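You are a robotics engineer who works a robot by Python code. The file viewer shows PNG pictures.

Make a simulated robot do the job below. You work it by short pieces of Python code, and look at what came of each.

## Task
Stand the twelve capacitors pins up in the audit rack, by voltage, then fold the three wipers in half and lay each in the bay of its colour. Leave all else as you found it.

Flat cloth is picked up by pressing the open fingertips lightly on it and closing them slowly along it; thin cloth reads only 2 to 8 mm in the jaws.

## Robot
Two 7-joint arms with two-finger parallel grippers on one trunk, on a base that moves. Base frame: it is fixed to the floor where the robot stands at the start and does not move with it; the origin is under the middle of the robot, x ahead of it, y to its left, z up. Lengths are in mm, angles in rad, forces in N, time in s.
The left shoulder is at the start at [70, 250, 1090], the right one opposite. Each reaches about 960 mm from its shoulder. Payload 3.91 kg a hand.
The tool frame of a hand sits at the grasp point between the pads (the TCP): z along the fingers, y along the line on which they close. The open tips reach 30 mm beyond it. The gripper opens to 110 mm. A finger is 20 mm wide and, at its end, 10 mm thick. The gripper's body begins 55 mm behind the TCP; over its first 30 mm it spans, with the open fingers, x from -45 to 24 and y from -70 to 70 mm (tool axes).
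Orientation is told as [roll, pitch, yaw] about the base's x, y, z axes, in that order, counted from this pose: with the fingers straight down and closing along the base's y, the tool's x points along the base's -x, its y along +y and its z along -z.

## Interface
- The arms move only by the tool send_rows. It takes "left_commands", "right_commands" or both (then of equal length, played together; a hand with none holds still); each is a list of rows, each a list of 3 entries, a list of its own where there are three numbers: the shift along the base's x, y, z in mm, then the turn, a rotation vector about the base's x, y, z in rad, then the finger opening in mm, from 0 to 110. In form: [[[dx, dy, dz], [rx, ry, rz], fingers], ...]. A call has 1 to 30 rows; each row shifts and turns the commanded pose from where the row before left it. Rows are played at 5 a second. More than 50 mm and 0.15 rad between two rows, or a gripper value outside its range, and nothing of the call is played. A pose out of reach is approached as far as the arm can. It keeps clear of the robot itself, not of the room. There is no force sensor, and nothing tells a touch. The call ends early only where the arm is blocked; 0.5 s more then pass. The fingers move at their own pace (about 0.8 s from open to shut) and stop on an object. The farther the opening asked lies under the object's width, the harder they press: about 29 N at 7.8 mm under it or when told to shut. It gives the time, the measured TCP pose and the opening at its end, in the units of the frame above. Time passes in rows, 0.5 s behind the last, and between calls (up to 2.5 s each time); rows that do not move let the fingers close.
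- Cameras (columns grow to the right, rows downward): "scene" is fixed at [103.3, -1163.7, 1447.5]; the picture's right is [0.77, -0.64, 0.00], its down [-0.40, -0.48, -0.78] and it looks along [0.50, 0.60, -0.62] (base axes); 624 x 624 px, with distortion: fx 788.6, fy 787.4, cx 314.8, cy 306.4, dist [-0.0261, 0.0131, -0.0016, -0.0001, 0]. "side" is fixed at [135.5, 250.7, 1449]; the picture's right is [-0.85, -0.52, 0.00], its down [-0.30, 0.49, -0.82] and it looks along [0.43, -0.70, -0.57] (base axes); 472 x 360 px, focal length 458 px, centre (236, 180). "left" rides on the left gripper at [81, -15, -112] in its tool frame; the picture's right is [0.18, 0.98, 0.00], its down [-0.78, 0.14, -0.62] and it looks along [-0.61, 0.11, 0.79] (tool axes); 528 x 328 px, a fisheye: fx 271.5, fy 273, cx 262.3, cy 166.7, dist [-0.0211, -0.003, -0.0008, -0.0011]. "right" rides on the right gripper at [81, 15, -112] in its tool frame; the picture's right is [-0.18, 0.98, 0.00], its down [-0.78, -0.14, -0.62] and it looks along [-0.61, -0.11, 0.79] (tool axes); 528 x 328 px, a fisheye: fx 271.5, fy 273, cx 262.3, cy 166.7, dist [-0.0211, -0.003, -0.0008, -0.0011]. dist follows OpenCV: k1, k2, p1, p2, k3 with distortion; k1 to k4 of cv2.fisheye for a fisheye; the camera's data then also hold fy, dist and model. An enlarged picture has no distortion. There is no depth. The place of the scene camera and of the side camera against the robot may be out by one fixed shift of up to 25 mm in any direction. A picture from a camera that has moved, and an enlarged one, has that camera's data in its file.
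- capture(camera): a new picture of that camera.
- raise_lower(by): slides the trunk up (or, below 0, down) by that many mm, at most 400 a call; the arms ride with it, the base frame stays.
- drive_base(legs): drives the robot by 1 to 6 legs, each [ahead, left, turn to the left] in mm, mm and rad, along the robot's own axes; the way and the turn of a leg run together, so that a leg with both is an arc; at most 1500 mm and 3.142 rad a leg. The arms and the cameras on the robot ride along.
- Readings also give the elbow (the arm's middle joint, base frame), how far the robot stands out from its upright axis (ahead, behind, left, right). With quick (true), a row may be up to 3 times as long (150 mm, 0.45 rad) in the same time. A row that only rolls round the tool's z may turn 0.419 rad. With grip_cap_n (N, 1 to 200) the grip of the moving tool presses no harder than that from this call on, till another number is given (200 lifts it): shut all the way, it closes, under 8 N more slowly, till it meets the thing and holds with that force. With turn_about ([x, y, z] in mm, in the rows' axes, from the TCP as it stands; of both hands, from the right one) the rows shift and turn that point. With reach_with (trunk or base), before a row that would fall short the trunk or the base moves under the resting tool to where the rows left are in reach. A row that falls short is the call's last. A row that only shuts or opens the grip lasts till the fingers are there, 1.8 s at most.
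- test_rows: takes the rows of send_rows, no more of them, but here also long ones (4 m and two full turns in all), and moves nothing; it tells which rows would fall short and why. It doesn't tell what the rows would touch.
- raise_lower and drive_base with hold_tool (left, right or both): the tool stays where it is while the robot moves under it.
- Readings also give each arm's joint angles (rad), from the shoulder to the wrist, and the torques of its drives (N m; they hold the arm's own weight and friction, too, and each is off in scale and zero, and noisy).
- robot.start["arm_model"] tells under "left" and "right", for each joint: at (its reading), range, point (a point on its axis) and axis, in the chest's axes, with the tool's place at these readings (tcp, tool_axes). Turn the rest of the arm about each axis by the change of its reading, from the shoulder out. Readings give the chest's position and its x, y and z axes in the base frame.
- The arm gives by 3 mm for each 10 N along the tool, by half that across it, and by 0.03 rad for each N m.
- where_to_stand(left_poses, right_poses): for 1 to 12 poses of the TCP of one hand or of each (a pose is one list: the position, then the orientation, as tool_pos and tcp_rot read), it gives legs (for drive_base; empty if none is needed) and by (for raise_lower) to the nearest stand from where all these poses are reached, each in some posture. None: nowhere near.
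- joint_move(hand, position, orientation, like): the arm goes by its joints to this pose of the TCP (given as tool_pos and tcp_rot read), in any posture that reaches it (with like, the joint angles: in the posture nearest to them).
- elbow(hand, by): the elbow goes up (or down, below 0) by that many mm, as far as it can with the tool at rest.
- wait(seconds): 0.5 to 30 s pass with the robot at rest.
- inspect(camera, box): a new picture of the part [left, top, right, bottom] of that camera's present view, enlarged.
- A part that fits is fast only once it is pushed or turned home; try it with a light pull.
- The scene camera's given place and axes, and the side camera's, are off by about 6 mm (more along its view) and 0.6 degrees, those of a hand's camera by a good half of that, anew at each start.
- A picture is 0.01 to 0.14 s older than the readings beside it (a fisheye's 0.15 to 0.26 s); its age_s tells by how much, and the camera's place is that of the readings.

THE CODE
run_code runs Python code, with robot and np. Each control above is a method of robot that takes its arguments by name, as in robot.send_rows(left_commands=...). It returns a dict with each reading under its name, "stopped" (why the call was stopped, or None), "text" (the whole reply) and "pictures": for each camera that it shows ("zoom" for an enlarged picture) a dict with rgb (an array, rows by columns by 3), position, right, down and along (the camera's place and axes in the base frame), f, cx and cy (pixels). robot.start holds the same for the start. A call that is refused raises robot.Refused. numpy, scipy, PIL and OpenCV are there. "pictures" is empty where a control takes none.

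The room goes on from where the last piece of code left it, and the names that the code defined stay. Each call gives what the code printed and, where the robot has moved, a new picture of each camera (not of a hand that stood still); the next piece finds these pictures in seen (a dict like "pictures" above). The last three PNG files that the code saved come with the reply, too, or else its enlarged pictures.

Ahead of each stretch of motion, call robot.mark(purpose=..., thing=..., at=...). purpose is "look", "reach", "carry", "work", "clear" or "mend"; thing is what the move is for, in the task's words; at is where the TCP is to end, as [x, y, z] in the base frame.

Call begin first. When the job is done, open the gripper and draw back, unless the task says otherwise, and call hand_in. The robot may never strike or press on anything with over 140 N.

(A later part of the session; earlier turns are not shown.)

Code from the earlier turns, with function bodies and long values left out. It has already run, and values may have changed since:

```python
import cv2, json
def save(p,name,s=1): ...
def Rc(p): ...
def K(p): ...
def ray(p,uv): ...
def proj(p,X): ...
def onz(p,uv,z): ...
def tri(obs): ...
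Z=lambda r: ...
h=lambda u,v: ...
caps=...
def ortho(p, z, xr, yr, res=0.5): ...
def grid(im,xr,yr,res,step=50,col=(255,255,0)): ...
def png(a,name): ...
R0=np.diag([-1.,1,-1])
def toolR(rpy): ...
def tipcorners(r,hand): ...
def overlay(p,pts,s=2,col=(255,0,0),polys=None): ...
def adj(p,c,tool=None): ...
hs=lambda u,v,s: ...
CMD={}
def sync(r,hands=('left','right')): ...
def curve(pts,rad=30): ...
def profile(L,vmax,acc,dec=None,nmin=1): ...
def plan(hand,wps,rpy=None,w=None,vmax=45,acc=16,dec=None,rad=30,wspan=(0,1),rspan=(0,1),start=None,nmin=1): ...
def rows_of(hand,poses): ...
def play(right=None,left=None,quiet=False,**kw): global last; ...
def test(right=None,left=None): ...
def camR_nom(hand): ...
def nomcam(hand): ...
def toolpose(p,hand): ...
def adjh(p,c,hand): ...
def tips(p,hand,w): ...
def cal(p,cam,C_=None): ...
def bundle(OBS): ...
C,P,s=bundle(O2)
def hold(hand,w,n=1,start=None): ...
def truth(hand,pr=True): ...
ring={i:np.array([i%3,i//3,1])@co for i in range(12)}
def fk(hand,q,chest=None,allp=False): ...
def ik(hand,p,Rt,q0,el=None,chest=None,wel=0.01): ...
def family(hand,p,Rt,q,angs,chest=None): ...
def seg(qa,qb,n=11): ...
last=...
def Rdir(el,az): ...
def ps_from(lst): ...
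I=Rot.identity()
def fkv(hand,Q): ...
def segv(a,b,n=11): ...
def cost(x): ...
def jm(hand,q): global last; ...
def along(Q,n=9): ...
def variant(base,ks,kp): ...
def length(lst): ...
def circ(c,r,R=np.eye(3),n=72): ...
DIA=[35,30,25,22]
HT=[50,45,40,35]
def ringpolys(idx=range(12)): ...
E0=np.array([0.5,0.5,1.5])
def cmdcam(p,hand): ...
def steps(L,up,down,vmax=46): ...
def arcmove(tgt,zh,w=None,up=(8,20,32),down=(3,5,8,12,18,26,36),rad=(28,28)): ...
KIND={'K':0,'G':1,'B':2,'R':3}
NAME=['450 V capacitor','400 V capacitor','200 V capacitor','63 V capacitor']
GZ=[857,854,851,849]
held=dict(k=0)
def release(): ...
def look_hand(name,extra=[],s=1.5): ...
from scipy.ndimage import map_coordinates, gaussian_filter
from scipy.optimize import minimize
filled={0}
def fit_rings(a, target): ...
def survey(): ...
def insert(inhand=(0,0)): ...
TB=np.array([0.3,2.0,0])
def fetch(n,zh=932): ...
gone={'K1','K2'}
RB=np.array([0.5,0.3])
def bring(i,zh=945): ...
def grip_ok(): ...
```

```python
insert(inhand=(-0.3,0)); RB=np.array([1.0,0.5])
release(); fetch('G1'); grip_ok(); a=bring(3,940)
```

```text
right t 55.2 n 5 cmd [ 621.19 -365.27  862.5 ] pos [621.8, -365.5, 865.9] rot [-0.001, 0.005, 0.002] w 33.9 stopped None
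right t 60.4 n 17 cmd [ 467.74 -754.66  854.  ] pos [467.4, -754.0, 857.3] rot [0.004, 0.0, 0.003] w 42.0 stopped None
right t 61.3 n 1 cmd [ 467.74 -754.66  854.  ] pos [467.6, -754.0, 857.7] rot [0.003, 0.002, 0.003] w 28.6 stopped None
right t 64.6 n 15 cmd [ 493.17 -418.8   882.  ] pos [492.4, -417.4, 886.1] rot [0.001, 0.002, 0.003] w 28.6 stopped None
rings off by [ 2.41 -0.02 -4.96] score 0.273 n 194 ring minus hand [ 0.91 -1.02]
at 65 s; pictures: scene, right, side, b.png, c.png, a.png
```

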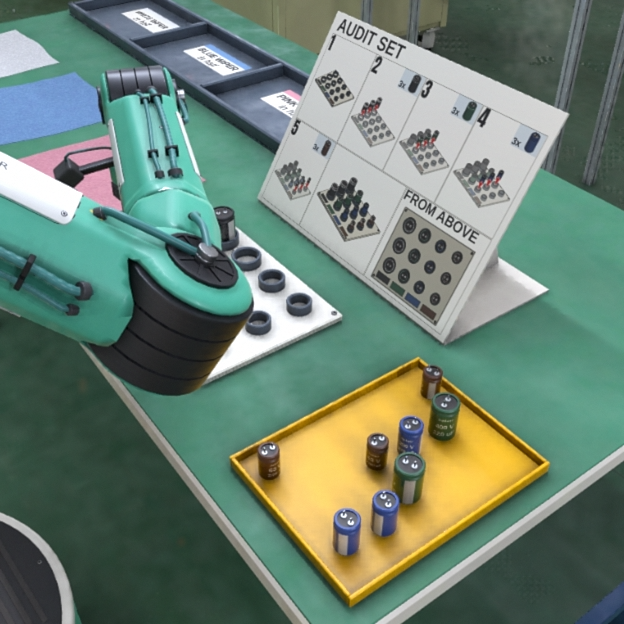

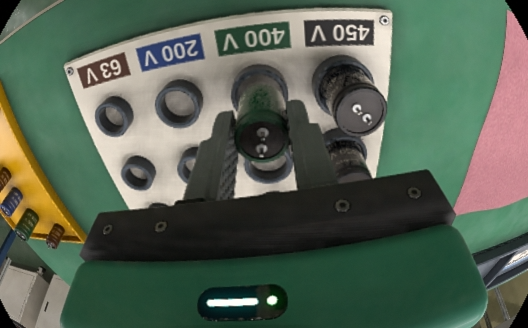

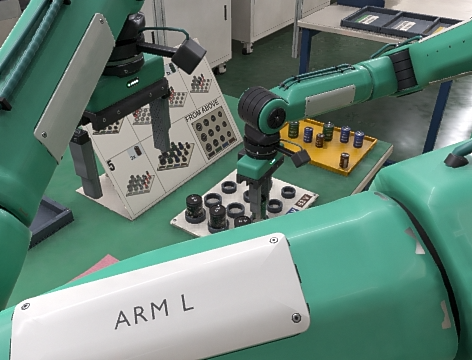

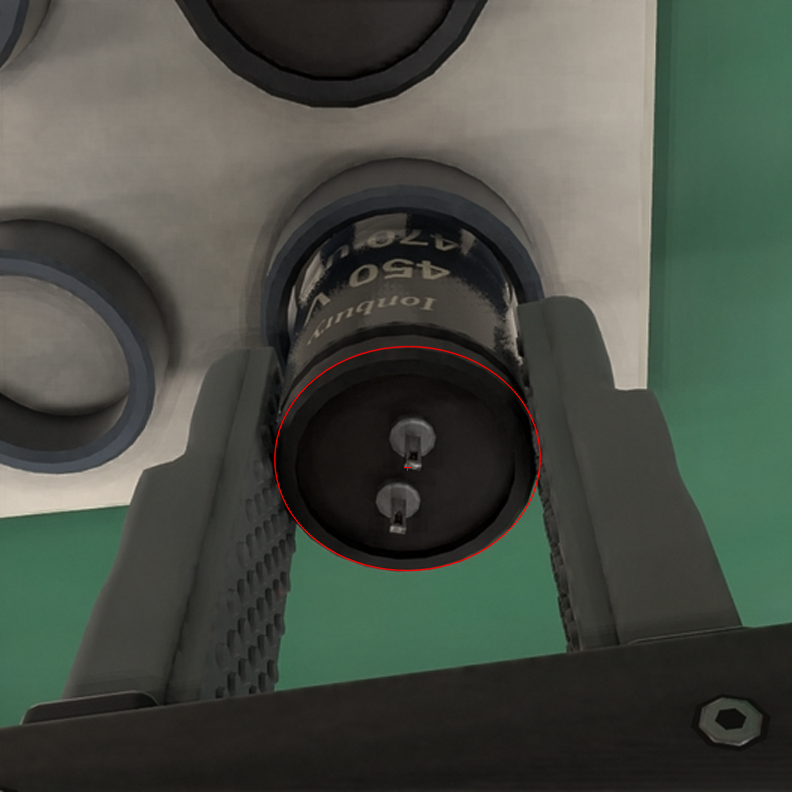

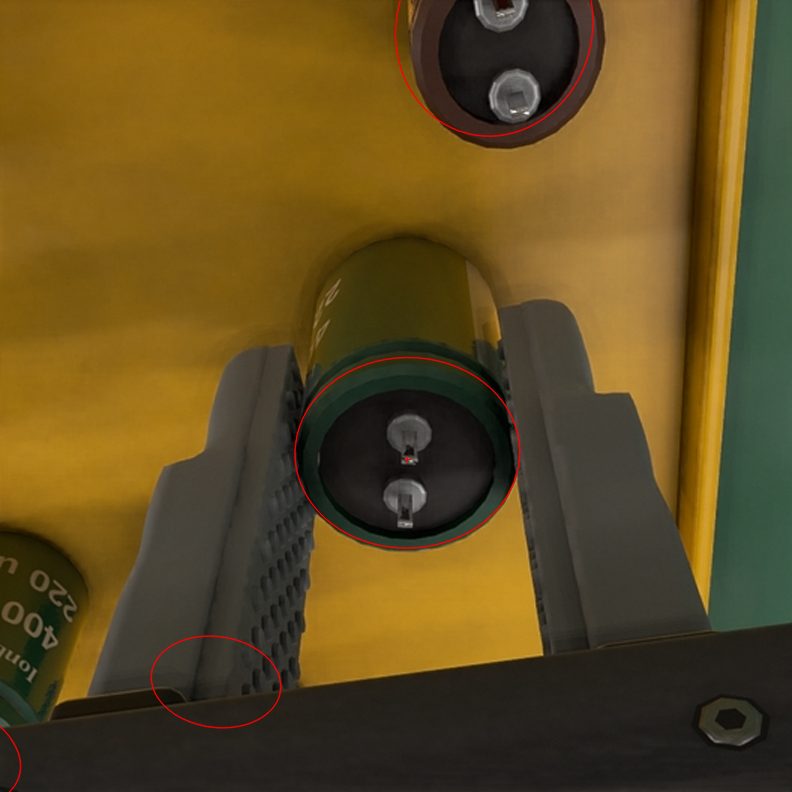

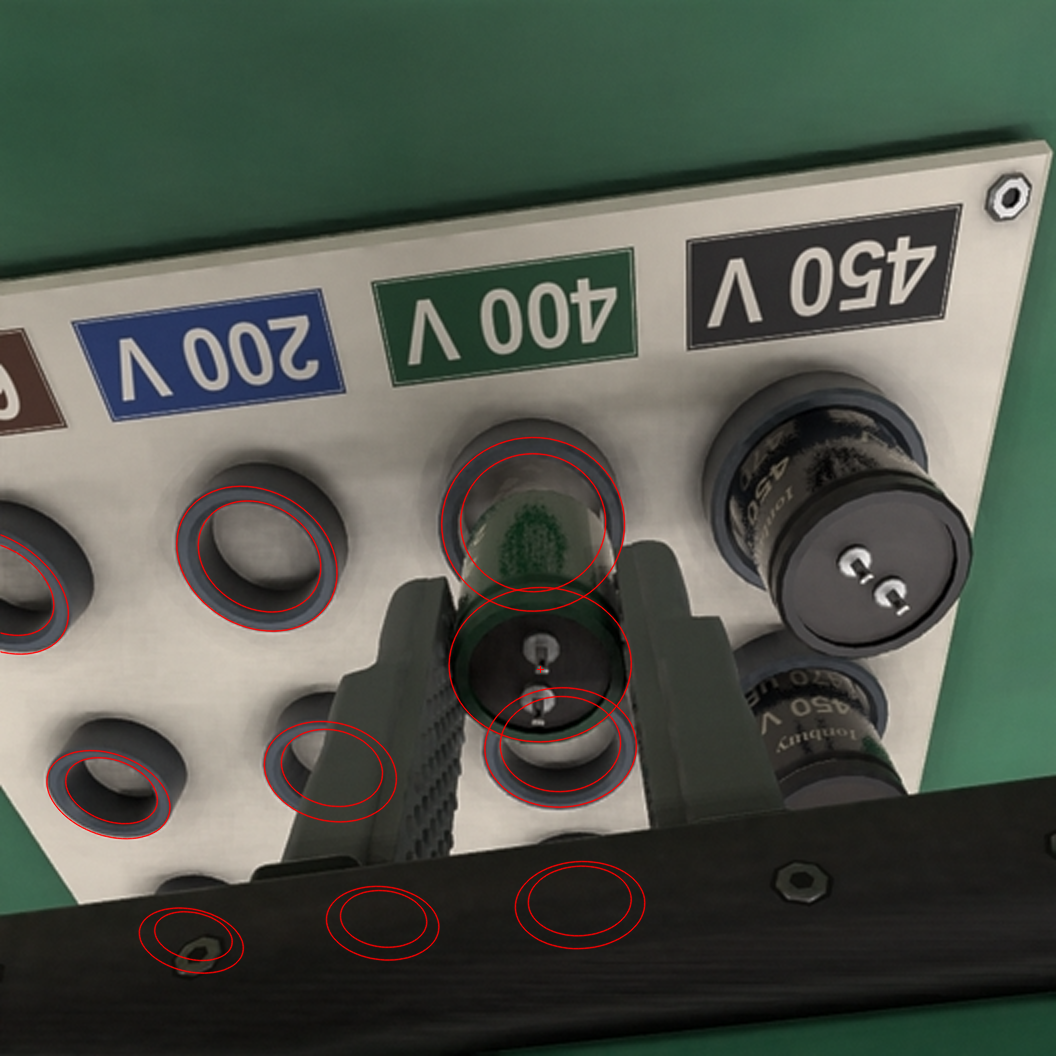

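```python
def insert(inhand=(0,0)):
    i=held['i']; k=held['k']; c=CMD['right']['p']; d=held['d']; ez=last['right_tool_pos'][2]-c[2]
    xy=(ring[i]+d-E0)[:2]-np.array(inhand); zf=GZ[k]+6-0.5
    ps=[dict(p=np.r_[c[:2]+(xy-c[:2])*f,c[2]+(zf-c[2])*u],R=I,w=CMD['right']['w']) for f,u in[(0.7,.14),(1,.36),(1,.62),(1,.86),(1,1)]]
    robot.mark(purpose='carry',thing=NAME[k],at=ps[-1]['p'].tolist()); r=play(ps); filled.add(i)
    a=Z(robot.inspect(camera='right',box=[170,40,350,220])); cc=CMD['right']['p']+E0; top=cc-[0,0,GZ[k]+1.5-801-HT[k]]
    png(overlay(cmdcam(a,'right'),[top],1.5,polys=[circ(top,DIA[k]/2)]),'b.png')
    ez2=r['right_tool_pos'][2]-zf
    assert ez2-ez<2.5 and abs(r['right_tcp_rot'][0])<0.02 and abs(r['right_tcp_rot'][1])<0.02,'not seated?'
    CMD['right']['p']=CMD['right']['p']+[0,0,0.7*((ez+ez2)/2-1.5)]
insert(inhand=(0.4,0))
release(); fetch('G2'); grip_ok(); a=bring(4,940)
```

```text
right t 65.9 n 5 cmd [ 493.68 -419.82  859.5 ] pos [492.3, -419.0, 863.1] rot [0.001, 0.004, 0.003] w 28.6 stopped None
right t 71.7 n 17 cmd [ 510.69 -841.28  854.  ] pos [511.0, -841.3, 854.5] rot [0.0, 0.004, 0.006] w 42.6 stopped None
right t 72.5 n 1 cmd [ 510.69 -841.28  854.  ] pos [510.8, -841.1, 855.7] rot [0.004, 0.004, 0.005] w 28.5 stopped None
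right t 76.9 n 17 cmd [ 554.98 -423.1   882.  ] pos [554.7, -422.7, 882.1] rot [0.003, 0.004, 0.005] w 28.5 stopped None
rings off by [1.91 1.07 1.09] score 0.283 n 294 ring minus hand [0.41 0.07]
at 77 s; pictures: scene, right, side, b.png, c.png, a.png
```

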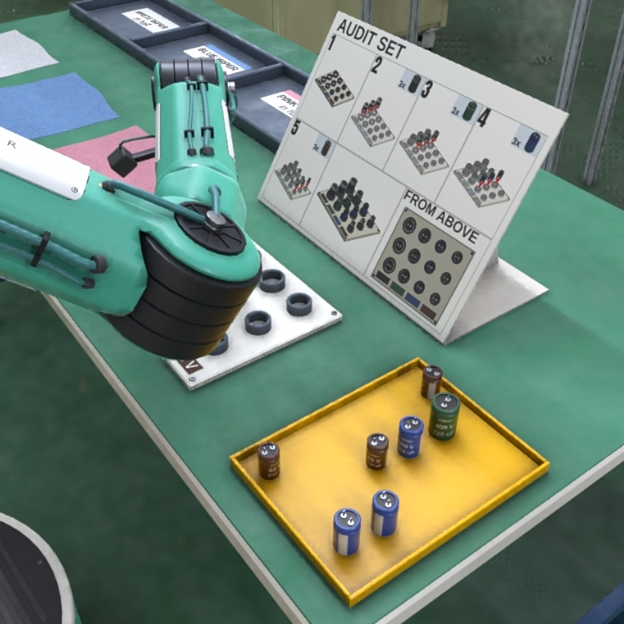

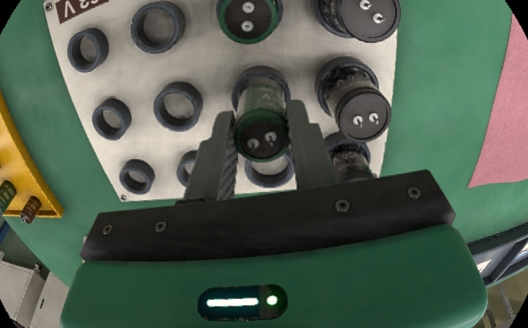

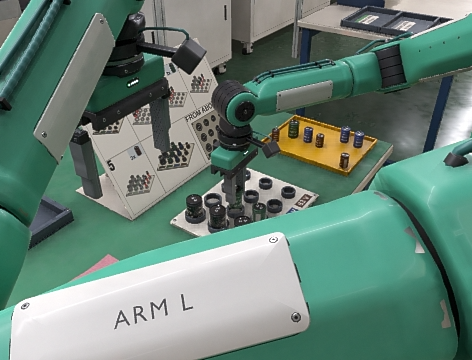

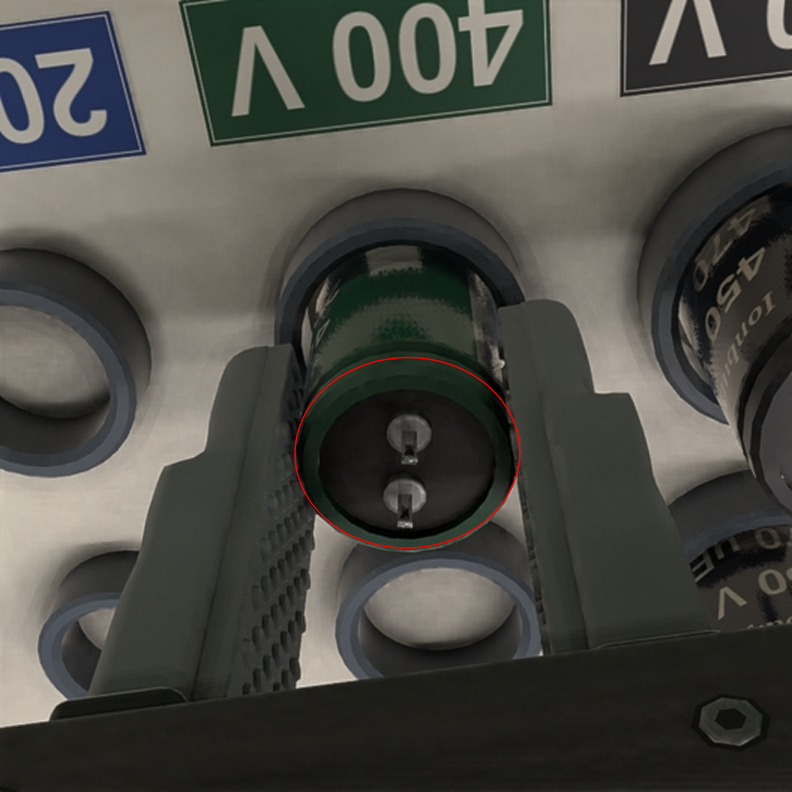

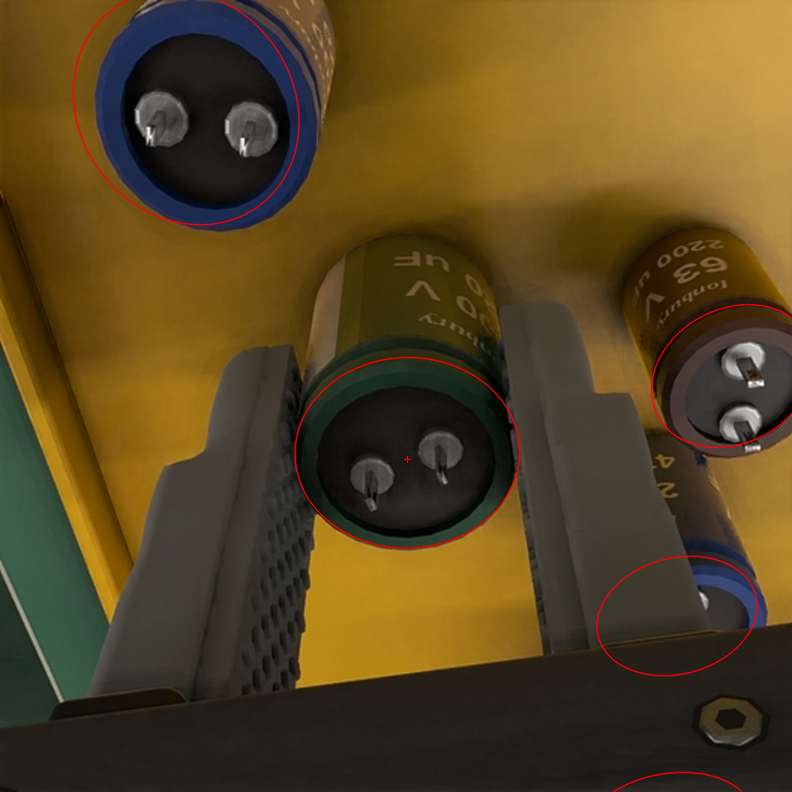

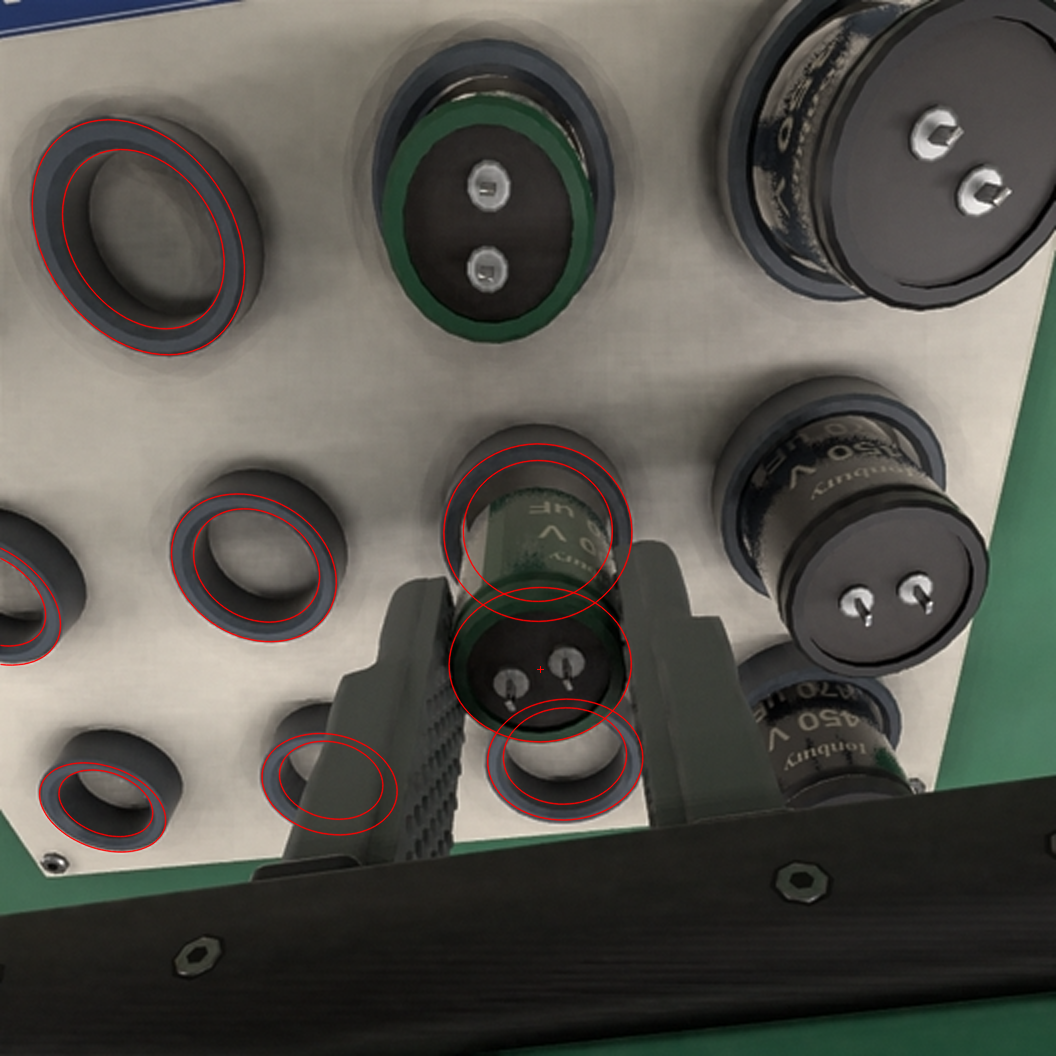

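```python
def auto_ok():
    i=held['i']; e=(ring[i]+held['d']-CMD['right']['p']-E0)[:2]; assert np.linalg.norm(e)<3,e
insert()
release(); fetch('G3'); grip_ok(); a=bring(5,940)
```

```text
right t 78.2 n 5 cmd [ 555.39 -423.03  859.5 ] pos [554.5, -422.9, 862.2] rot [0.003, 0.004, 0.005] w 28.5 stopped None
Traceback (most recent call last):
  File "code38", line 4, in <module>
    insert()
    ~~~~~~^^
  File "code37", line 10, in insert
    assert ez2-ez<2.5 and abs(r['right_tcp_rot'][0])<0.02 and abs(r['right_tcp_rot'][1])<0.02,'not seated?'
           ^^^^^^^^^^^^^^^^^^^^^^^^^^^^^^^^^^^^^^^^^^^^^^^^^^^^^^^^^^^^^^^^^^^^^^^^^^^^^^^^^^
AssertionError: not seated?
at 78 s; pictures: scene, right, side, b.png
```

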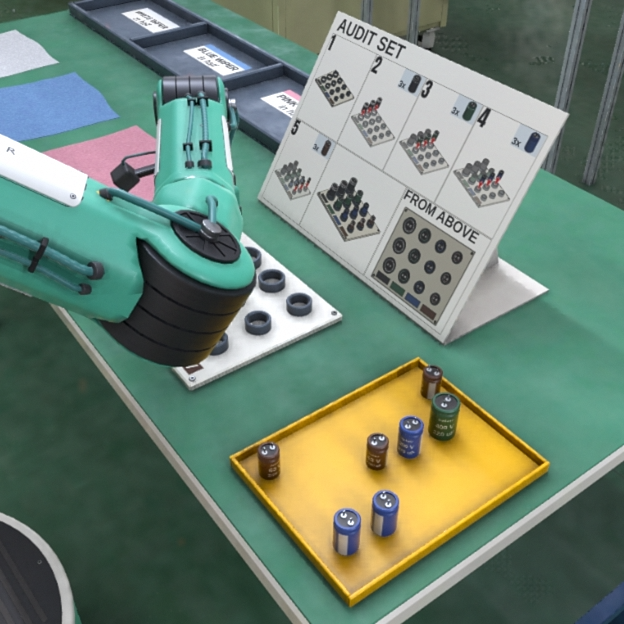

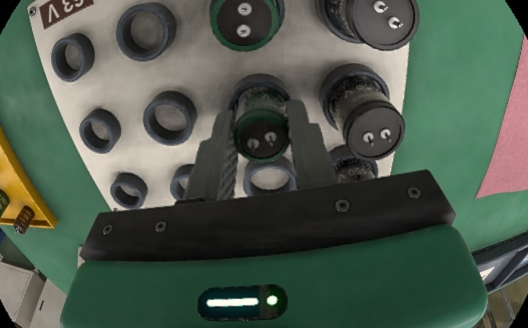

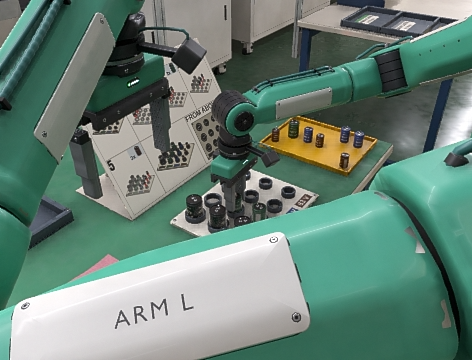

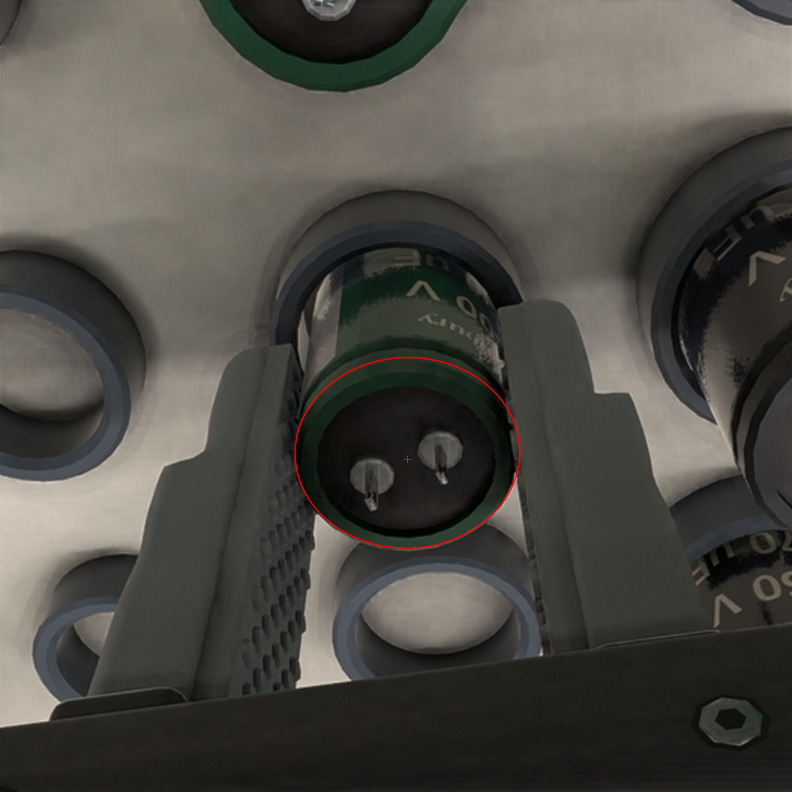

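```python
def insert(inhand=(0,0)):
    i=held['i']; k=held['k']; c=CMD['right']['p']; d=held['d']; ez=last['right_tool_pos'][2]-c[2]
    xy=(ring[i]+d-E0)[:2]-np.array(inhand); zf=GZ[k]+6-0.3
    ps=[dict(p=np.r_[c[:2]+(xy-c[:2])*f,c[2]+(zf-c[2])*u],R=I,w=CMD['right']['w']) for f,u in[(0.7,.14),(1,.36),(1,.62),(1,.86),(1,1)]]
    robot.mark(purpose='carry',thing=NAME[k],at=ps[-1]['p'].tolist()); r=play(ps); filled.add(i)
    a=Z(robot.inspect(camera='right',box=[170,40,350,220])); cc=CMD['right']['p']+E0; top=cc-[0,0,GZ[k]+1.5-801-HT[k]]
    png(overlay(cmdcam(a,'right'),[top],1.5,polys=[circ(top,DIA[k]/2)]),'b.png')
    ez2=r['right_tool_pos'][2]-zf
    assert ez2-ez<4.5 and abs(r['right_tcp_rot'][0])<0.02 and abs(r['right_tcp_rot'][1])<0.02,'not seated?'
    CMD['right']['p']=CMD['right']['p']+[0,0,0.4*((ez+ez2)/2-1.5)]
release(); fetch('G3'); grip_ok(); a=bring(5,940)
```

```text
right t 83.3 n 17 cmd [ 598.26 -806.57  854.  ] pos [596.8, -805.7, 855.3] rot [0.003, 0.003, 0.004] w 42.8 stopped None
right t 84.1 n 1 cmd [ 598.26 -806.57  854.  ] pos [597.2, -805.9, 855.3] rot [0.001, 0.007, 0.004] w 28.6 stopped None
right t 88.5 n 16 cmd [ 616.8  -427.39  882.  ] pos [617.3, -427.3, 883.1] rot [0.0, 0.007, 0.004] w 28.6 stopped None
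rings off by [1.47 1.49 0.82] score 0.273 n 278 ring minus hand [-0.03  0.49]
at 88 s; pictures: scene, right, side, c.png, a.png
```

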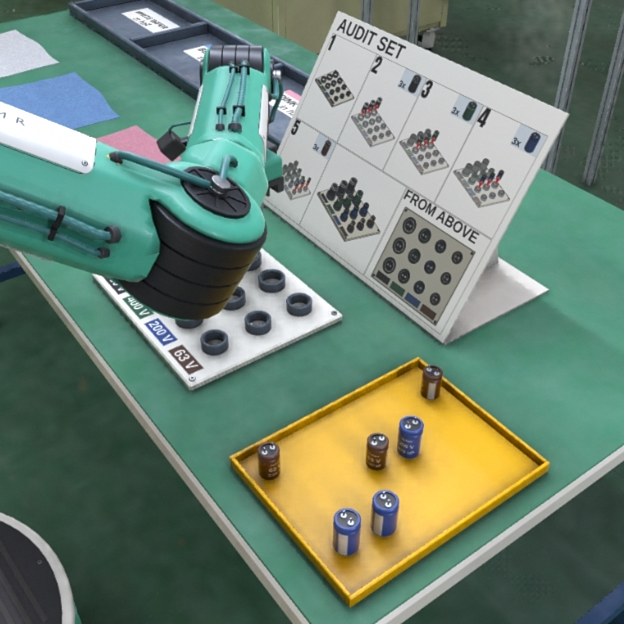

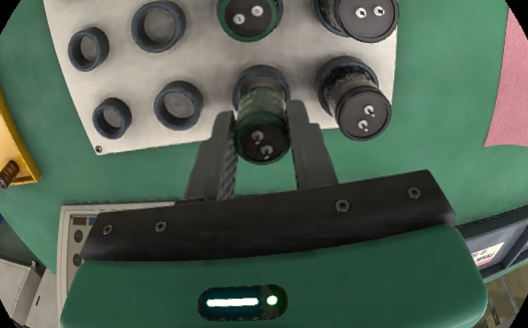

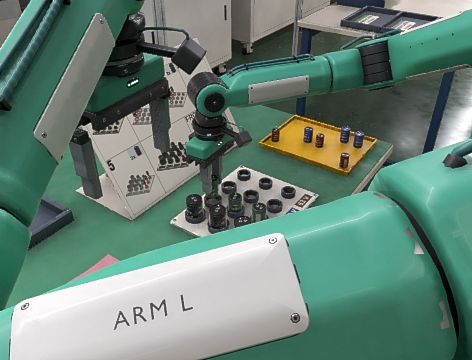

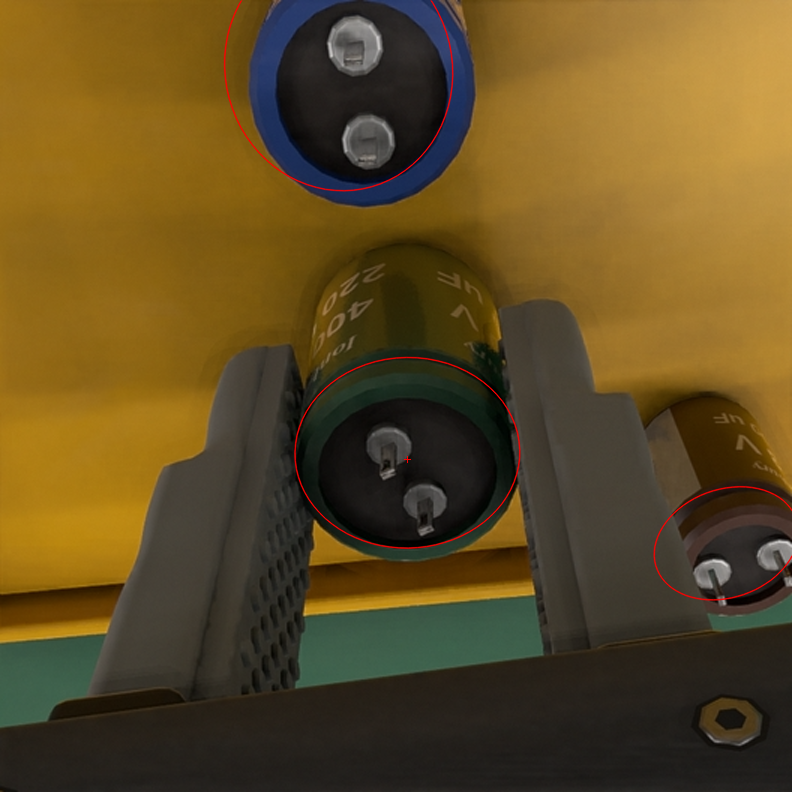

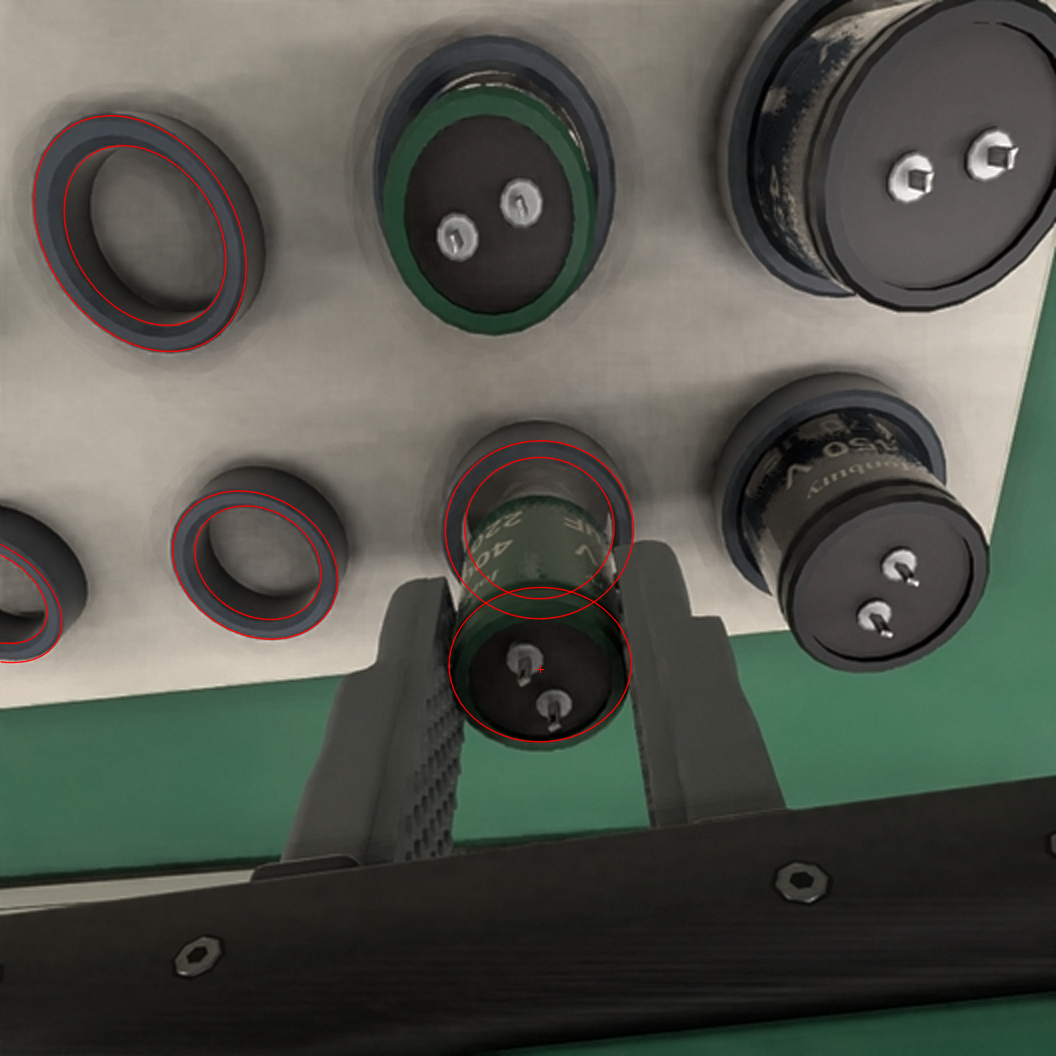

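```python
insert(inhand=(1.3,0)); TB=np.array([0.6,2.0,0])
release(); fetch('B1'); grip_ok(); a=bring(6,932)
```

```text
right t 89.9 n 5 cmd [ 615.47 -426.9   859.7 ] pos [615.5, -425.9, 861.4] rot [0.0, 0.007, 0.004] w 28.6 stopped None
right t 95.1 n 18 cmd [ 424.37 -848.11  851.  ] pos [424.1, -847.3, 852.0] rot [0.001, 0.003, 0.005] w 37.7 stopped None
right t 96.0 n 1 cmd [ 424.37 -848.11  851.  ] pos [424.5, -846.9, 852.2] rot [0.002, 0.005, 0.005] w 23.7 stopped None
right t 100.4 n 16 cmd [ 489.35 -480.86  879.  ] pos [489.2, -481.2, 878.1] rot [0.003, 0.001, 0.006] w 23.7 stopped None
rings off by [ 1.64 -0.43  1.93] score 0.334 n 202 ring minus hand [ 0.14 -1.43]
at 100 s; pictures: scene, right, side, b.png, c.png, a.png
```

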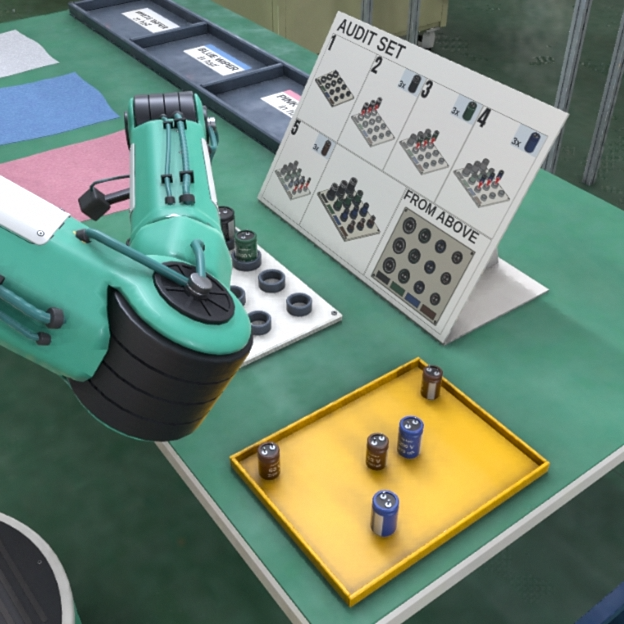

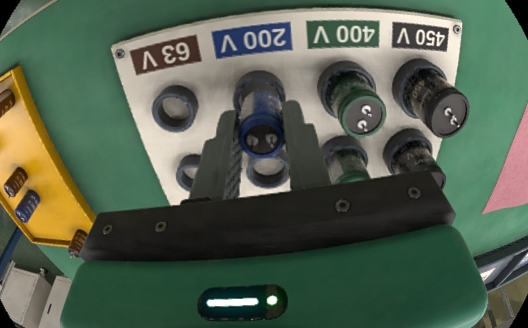

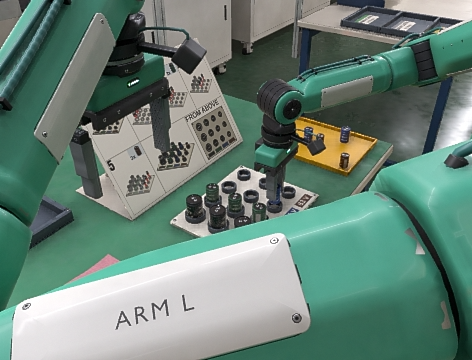

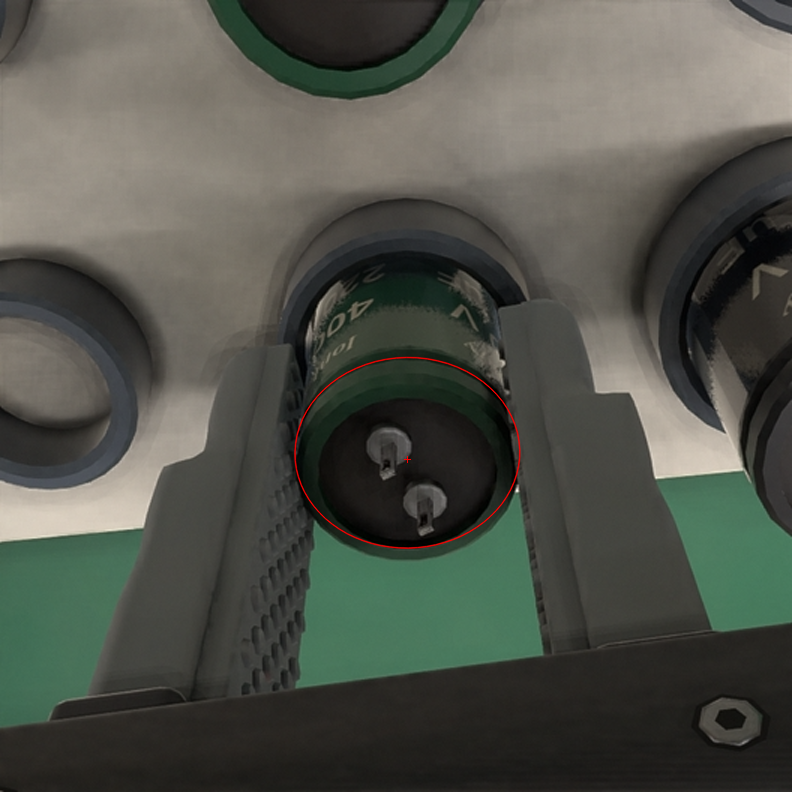

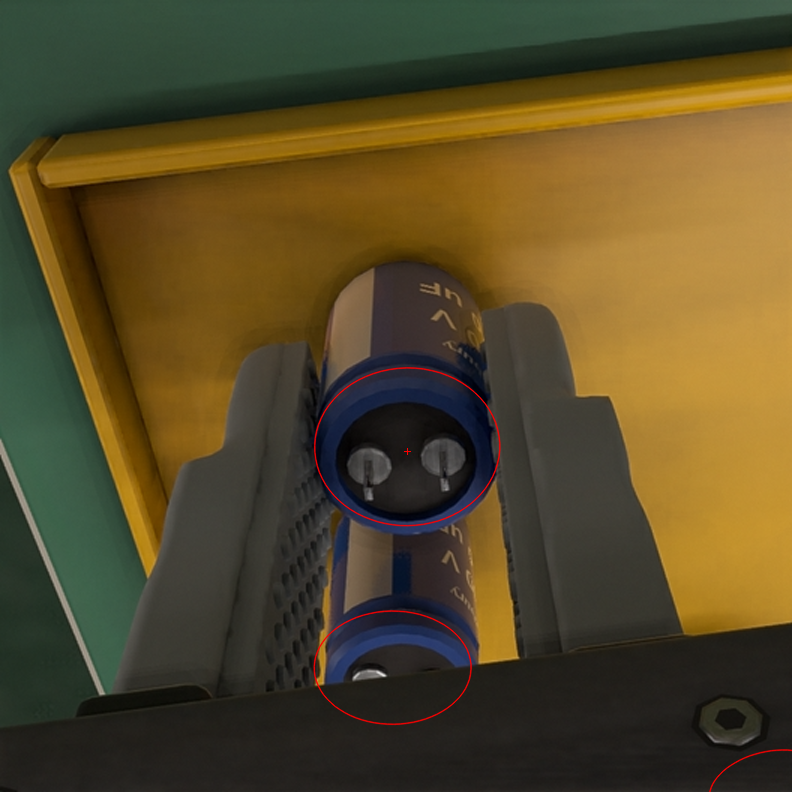

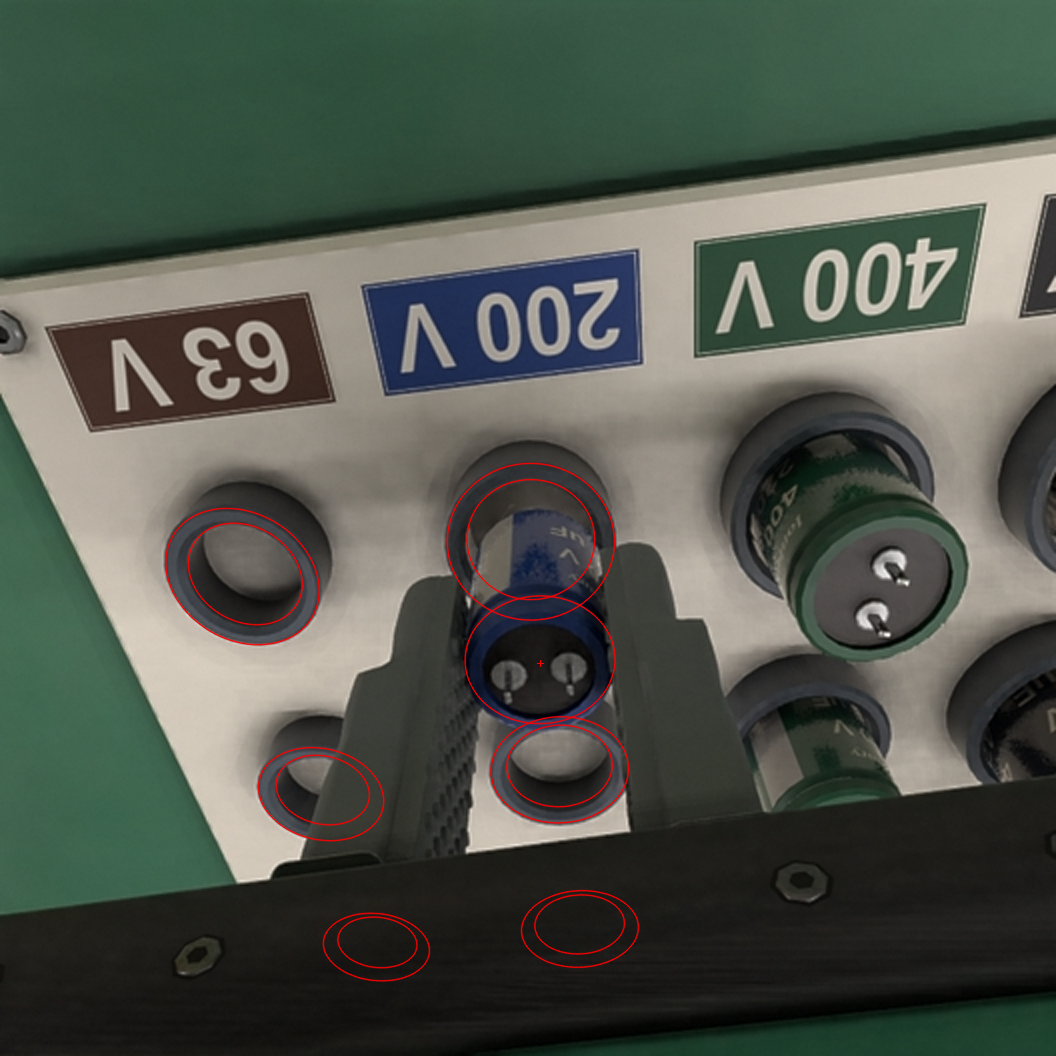

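```python
def insert(inhand=(0,0)):
    i=held['i']; k=held['k']; c=CMD['right']['p']; d=held['d']; ez=last['right_tool_pos'][2]-c[2]
    xy=(ring[i]+d-E0)[:2]-np.array(inhand); zf=GZ[k]+6-0.3+0.7*(held['ez']-ez)
    ps=[dict(p=np.r_[c[:2]+(xy-c[:2])*f,c[2]+(zf-c[2])*u],R=I,w=CMD['right']['w']) for f,u in[(0.7,.14),(1,.36),(1,.62),(1,.86),(1,1)]]
    robot.mark(purpose='carry',thing=NAME[k],at=ps[-1]['p'].tolist()); r=play(ps); filled.add(i)
    a=Z(robot.inspect(camera='right',box=[170,40,350,220])); cc=CMD['right']['p']+E0; top=cc-[0,0,GZ[k]+1.5-801-HT[k]]
    png(overlay(cmdcam(a,'right'),[top],1.5,polys=[circ(top,DIA[k]/2)]),'b.png')
    ez2=r['right_tool_pos'][2]-zf
    assert ez2-ez<4.5 and abs(r['right_tcp_rot'][0])<0.02 and abs(r['right_tcp_rot'][1])<0.02,'not seated?'
    CMD['right']['p']=CMD['right']['p']+[0,0,0.3*((ez+ez2)/2-1.5)]
def grip_ok():
    k=held['k']; w=last['right_width']; assert DIA[k]-3.5<w<DIA[k]+1,('width',w)
    held['ez']=last['right_tool_pos'][2]-CMD['right']['p'][2]
    look_hand('c.png',[circ(P[n]+TB*0,DIA[KIND[n[0]]]/2) for n in caps if n not in gone])
held['ez']=1.1
insert(inhand=(0.8,-0.2)); TB=np.array([1.0,2.0,0])
release(); fetch('B2',925); grip_ok(); a=bring(7,932)
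```

```text
right t 101.8 n 5 cmd [ 488.69 -482.08  858.1 ] pos [488.8, -481.4, 860.5] rot [0.003, 0.001, 0.006] w 23.7 stopped None
right t 106.6 n 16 cmd [ 465.89 -855.32  851.  ] pos [466.5, -854.1, 853.2] rot [0.005, 0.001, 0.006] w 36.9 stopped None
right t 107.5 n 1 cmd [ 465.89 -855.32  851.  ] pos [467.6, -853.6, 852.4] rot [0.002, -0.002, 0.005] w 23.7 stopped None
right t 111.7 n 16 cmd [ 551.16 -485.15  879.  ] pos [551.6, -484.5, 881.4] rot [0.004, 0.006, 0.006] w 23.7 stopped None
rings off by [ 0.72 -0.22  0.41] score 0.307 n 304 ring minus hand [-0.78 -1.22]
at 112 s; pictures: scene, right, side, b.png, c.png, a.png
```

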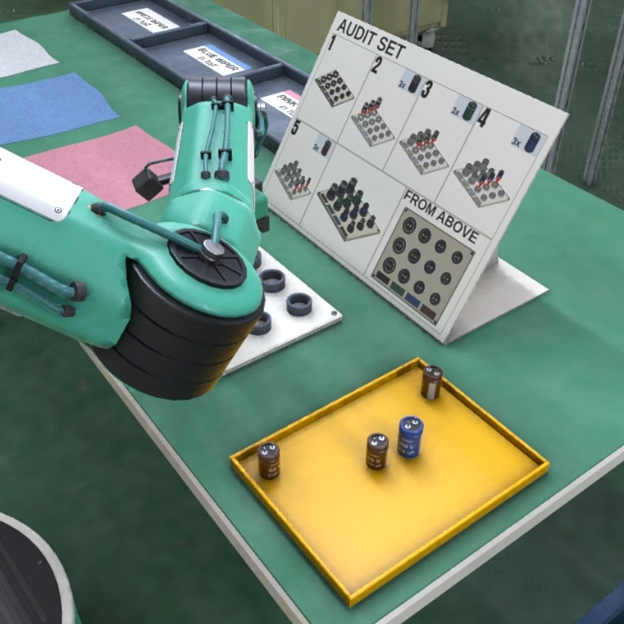

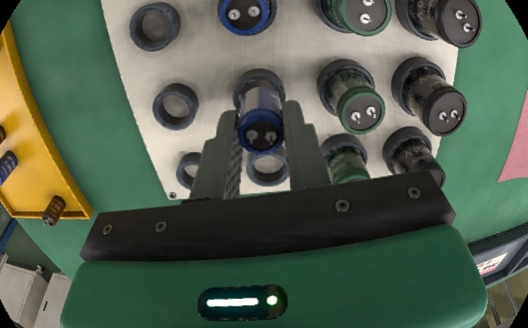

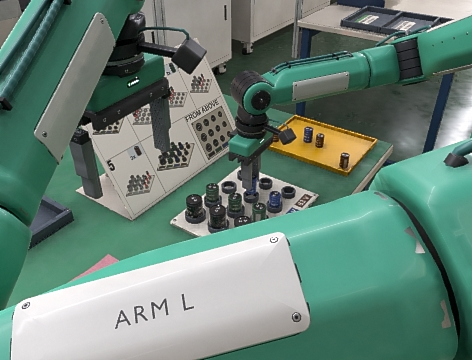

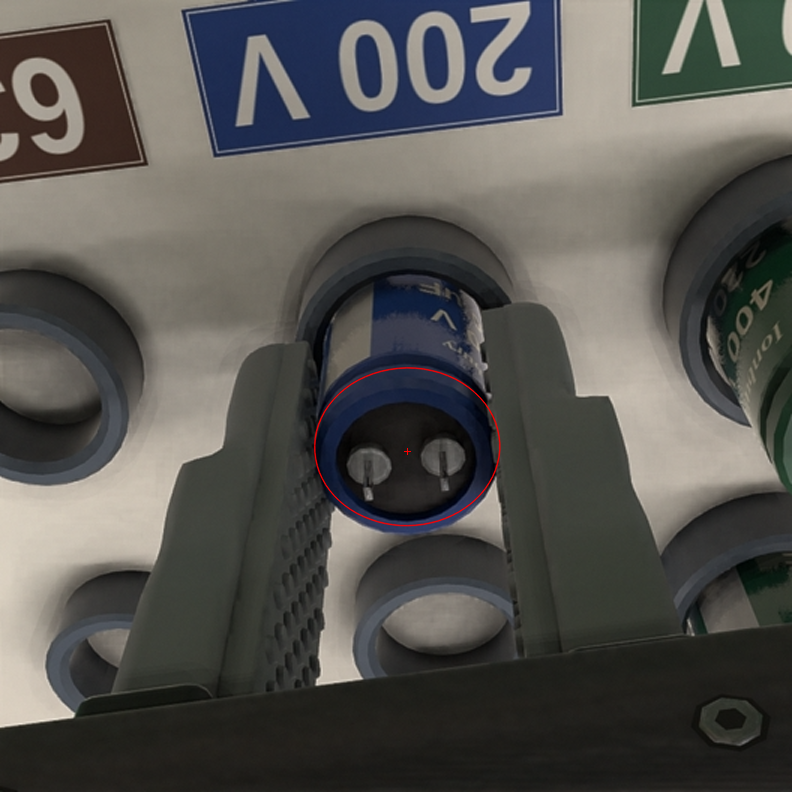

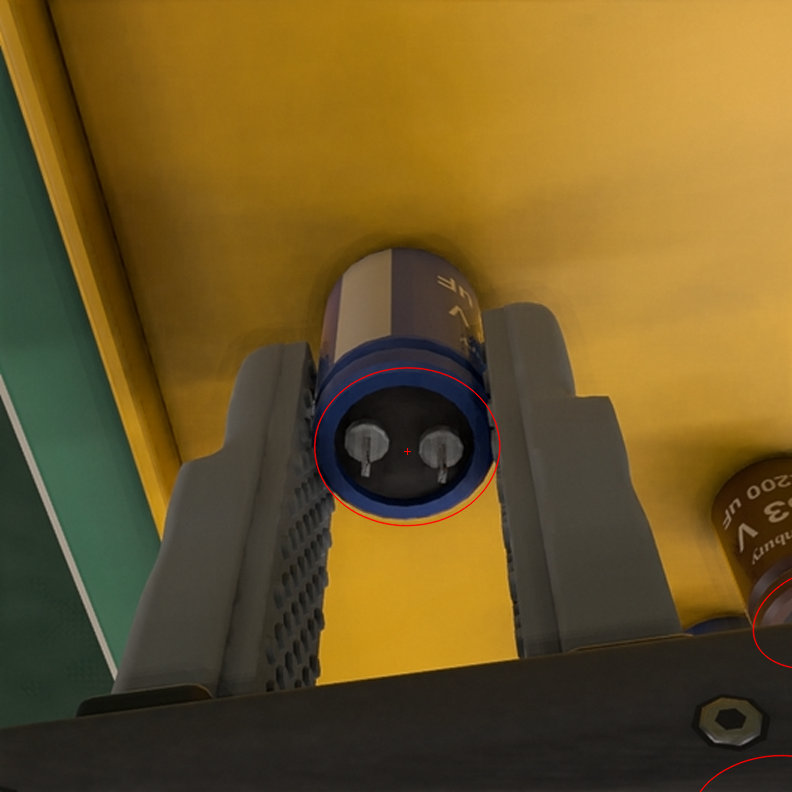

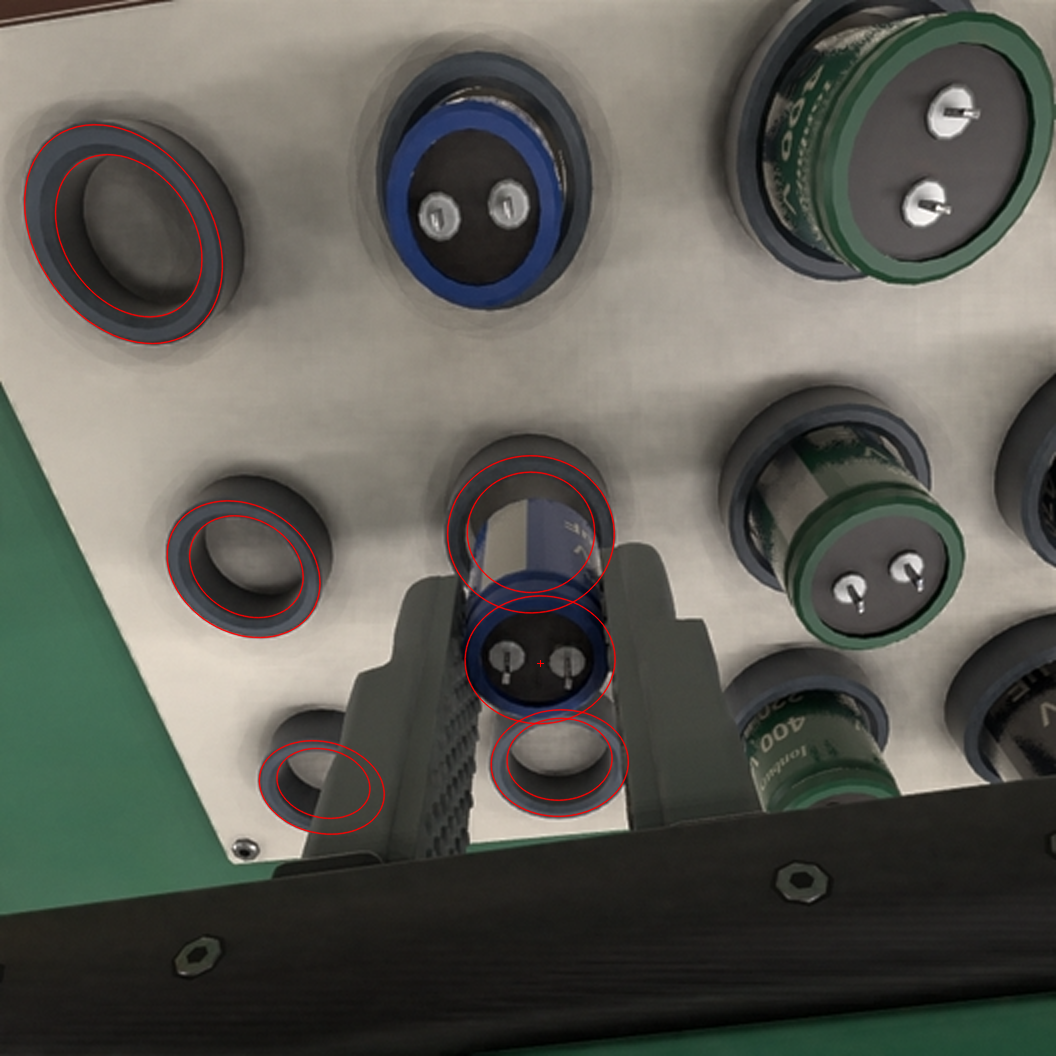

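```python
insert(inhand=(-1.1,-0.2)); TB=np.array([0.6,1.6,0]); RB=np.array([0.6,0.0])
release(); fetch('B3',925); grip_ok(); a=bring(8,932)
```

```text
right t 112.9 n 5 cmd [ 551.48 -486.17  856.  ] pos [552.2, -485.0, 857.8] rot [0.003, 0.006, 0.005] w 23.7 stopped None
right t 117.7 n 15 cmd [ 552.26 -803.42  851.  ] pos [551.5, -802.9, 853.0] rot [0.004, 0.006, 0.005] w 36.7 stopped None
right t 118.5 n 1 cmd [ 552.26 -803.42  851.  ] pos [551.9, -803.2, 853.0] rot [0.006, 0.002, 0.003] w 23.7 stopped None
right t 122.4 n 15 cmd [ 612.57 -489.95  879.  ] pos [613.4, -489.2, 881.7] rot [0.006, 0.004, 0.003] w 23.7 stopped None
rings off by [1.04 0.58 0.66] score 0.289 n 268 ring minus hand [-0.06  0.08]
at 122 s; pictures: scene, right, side, b.png, c.png, a.png
```

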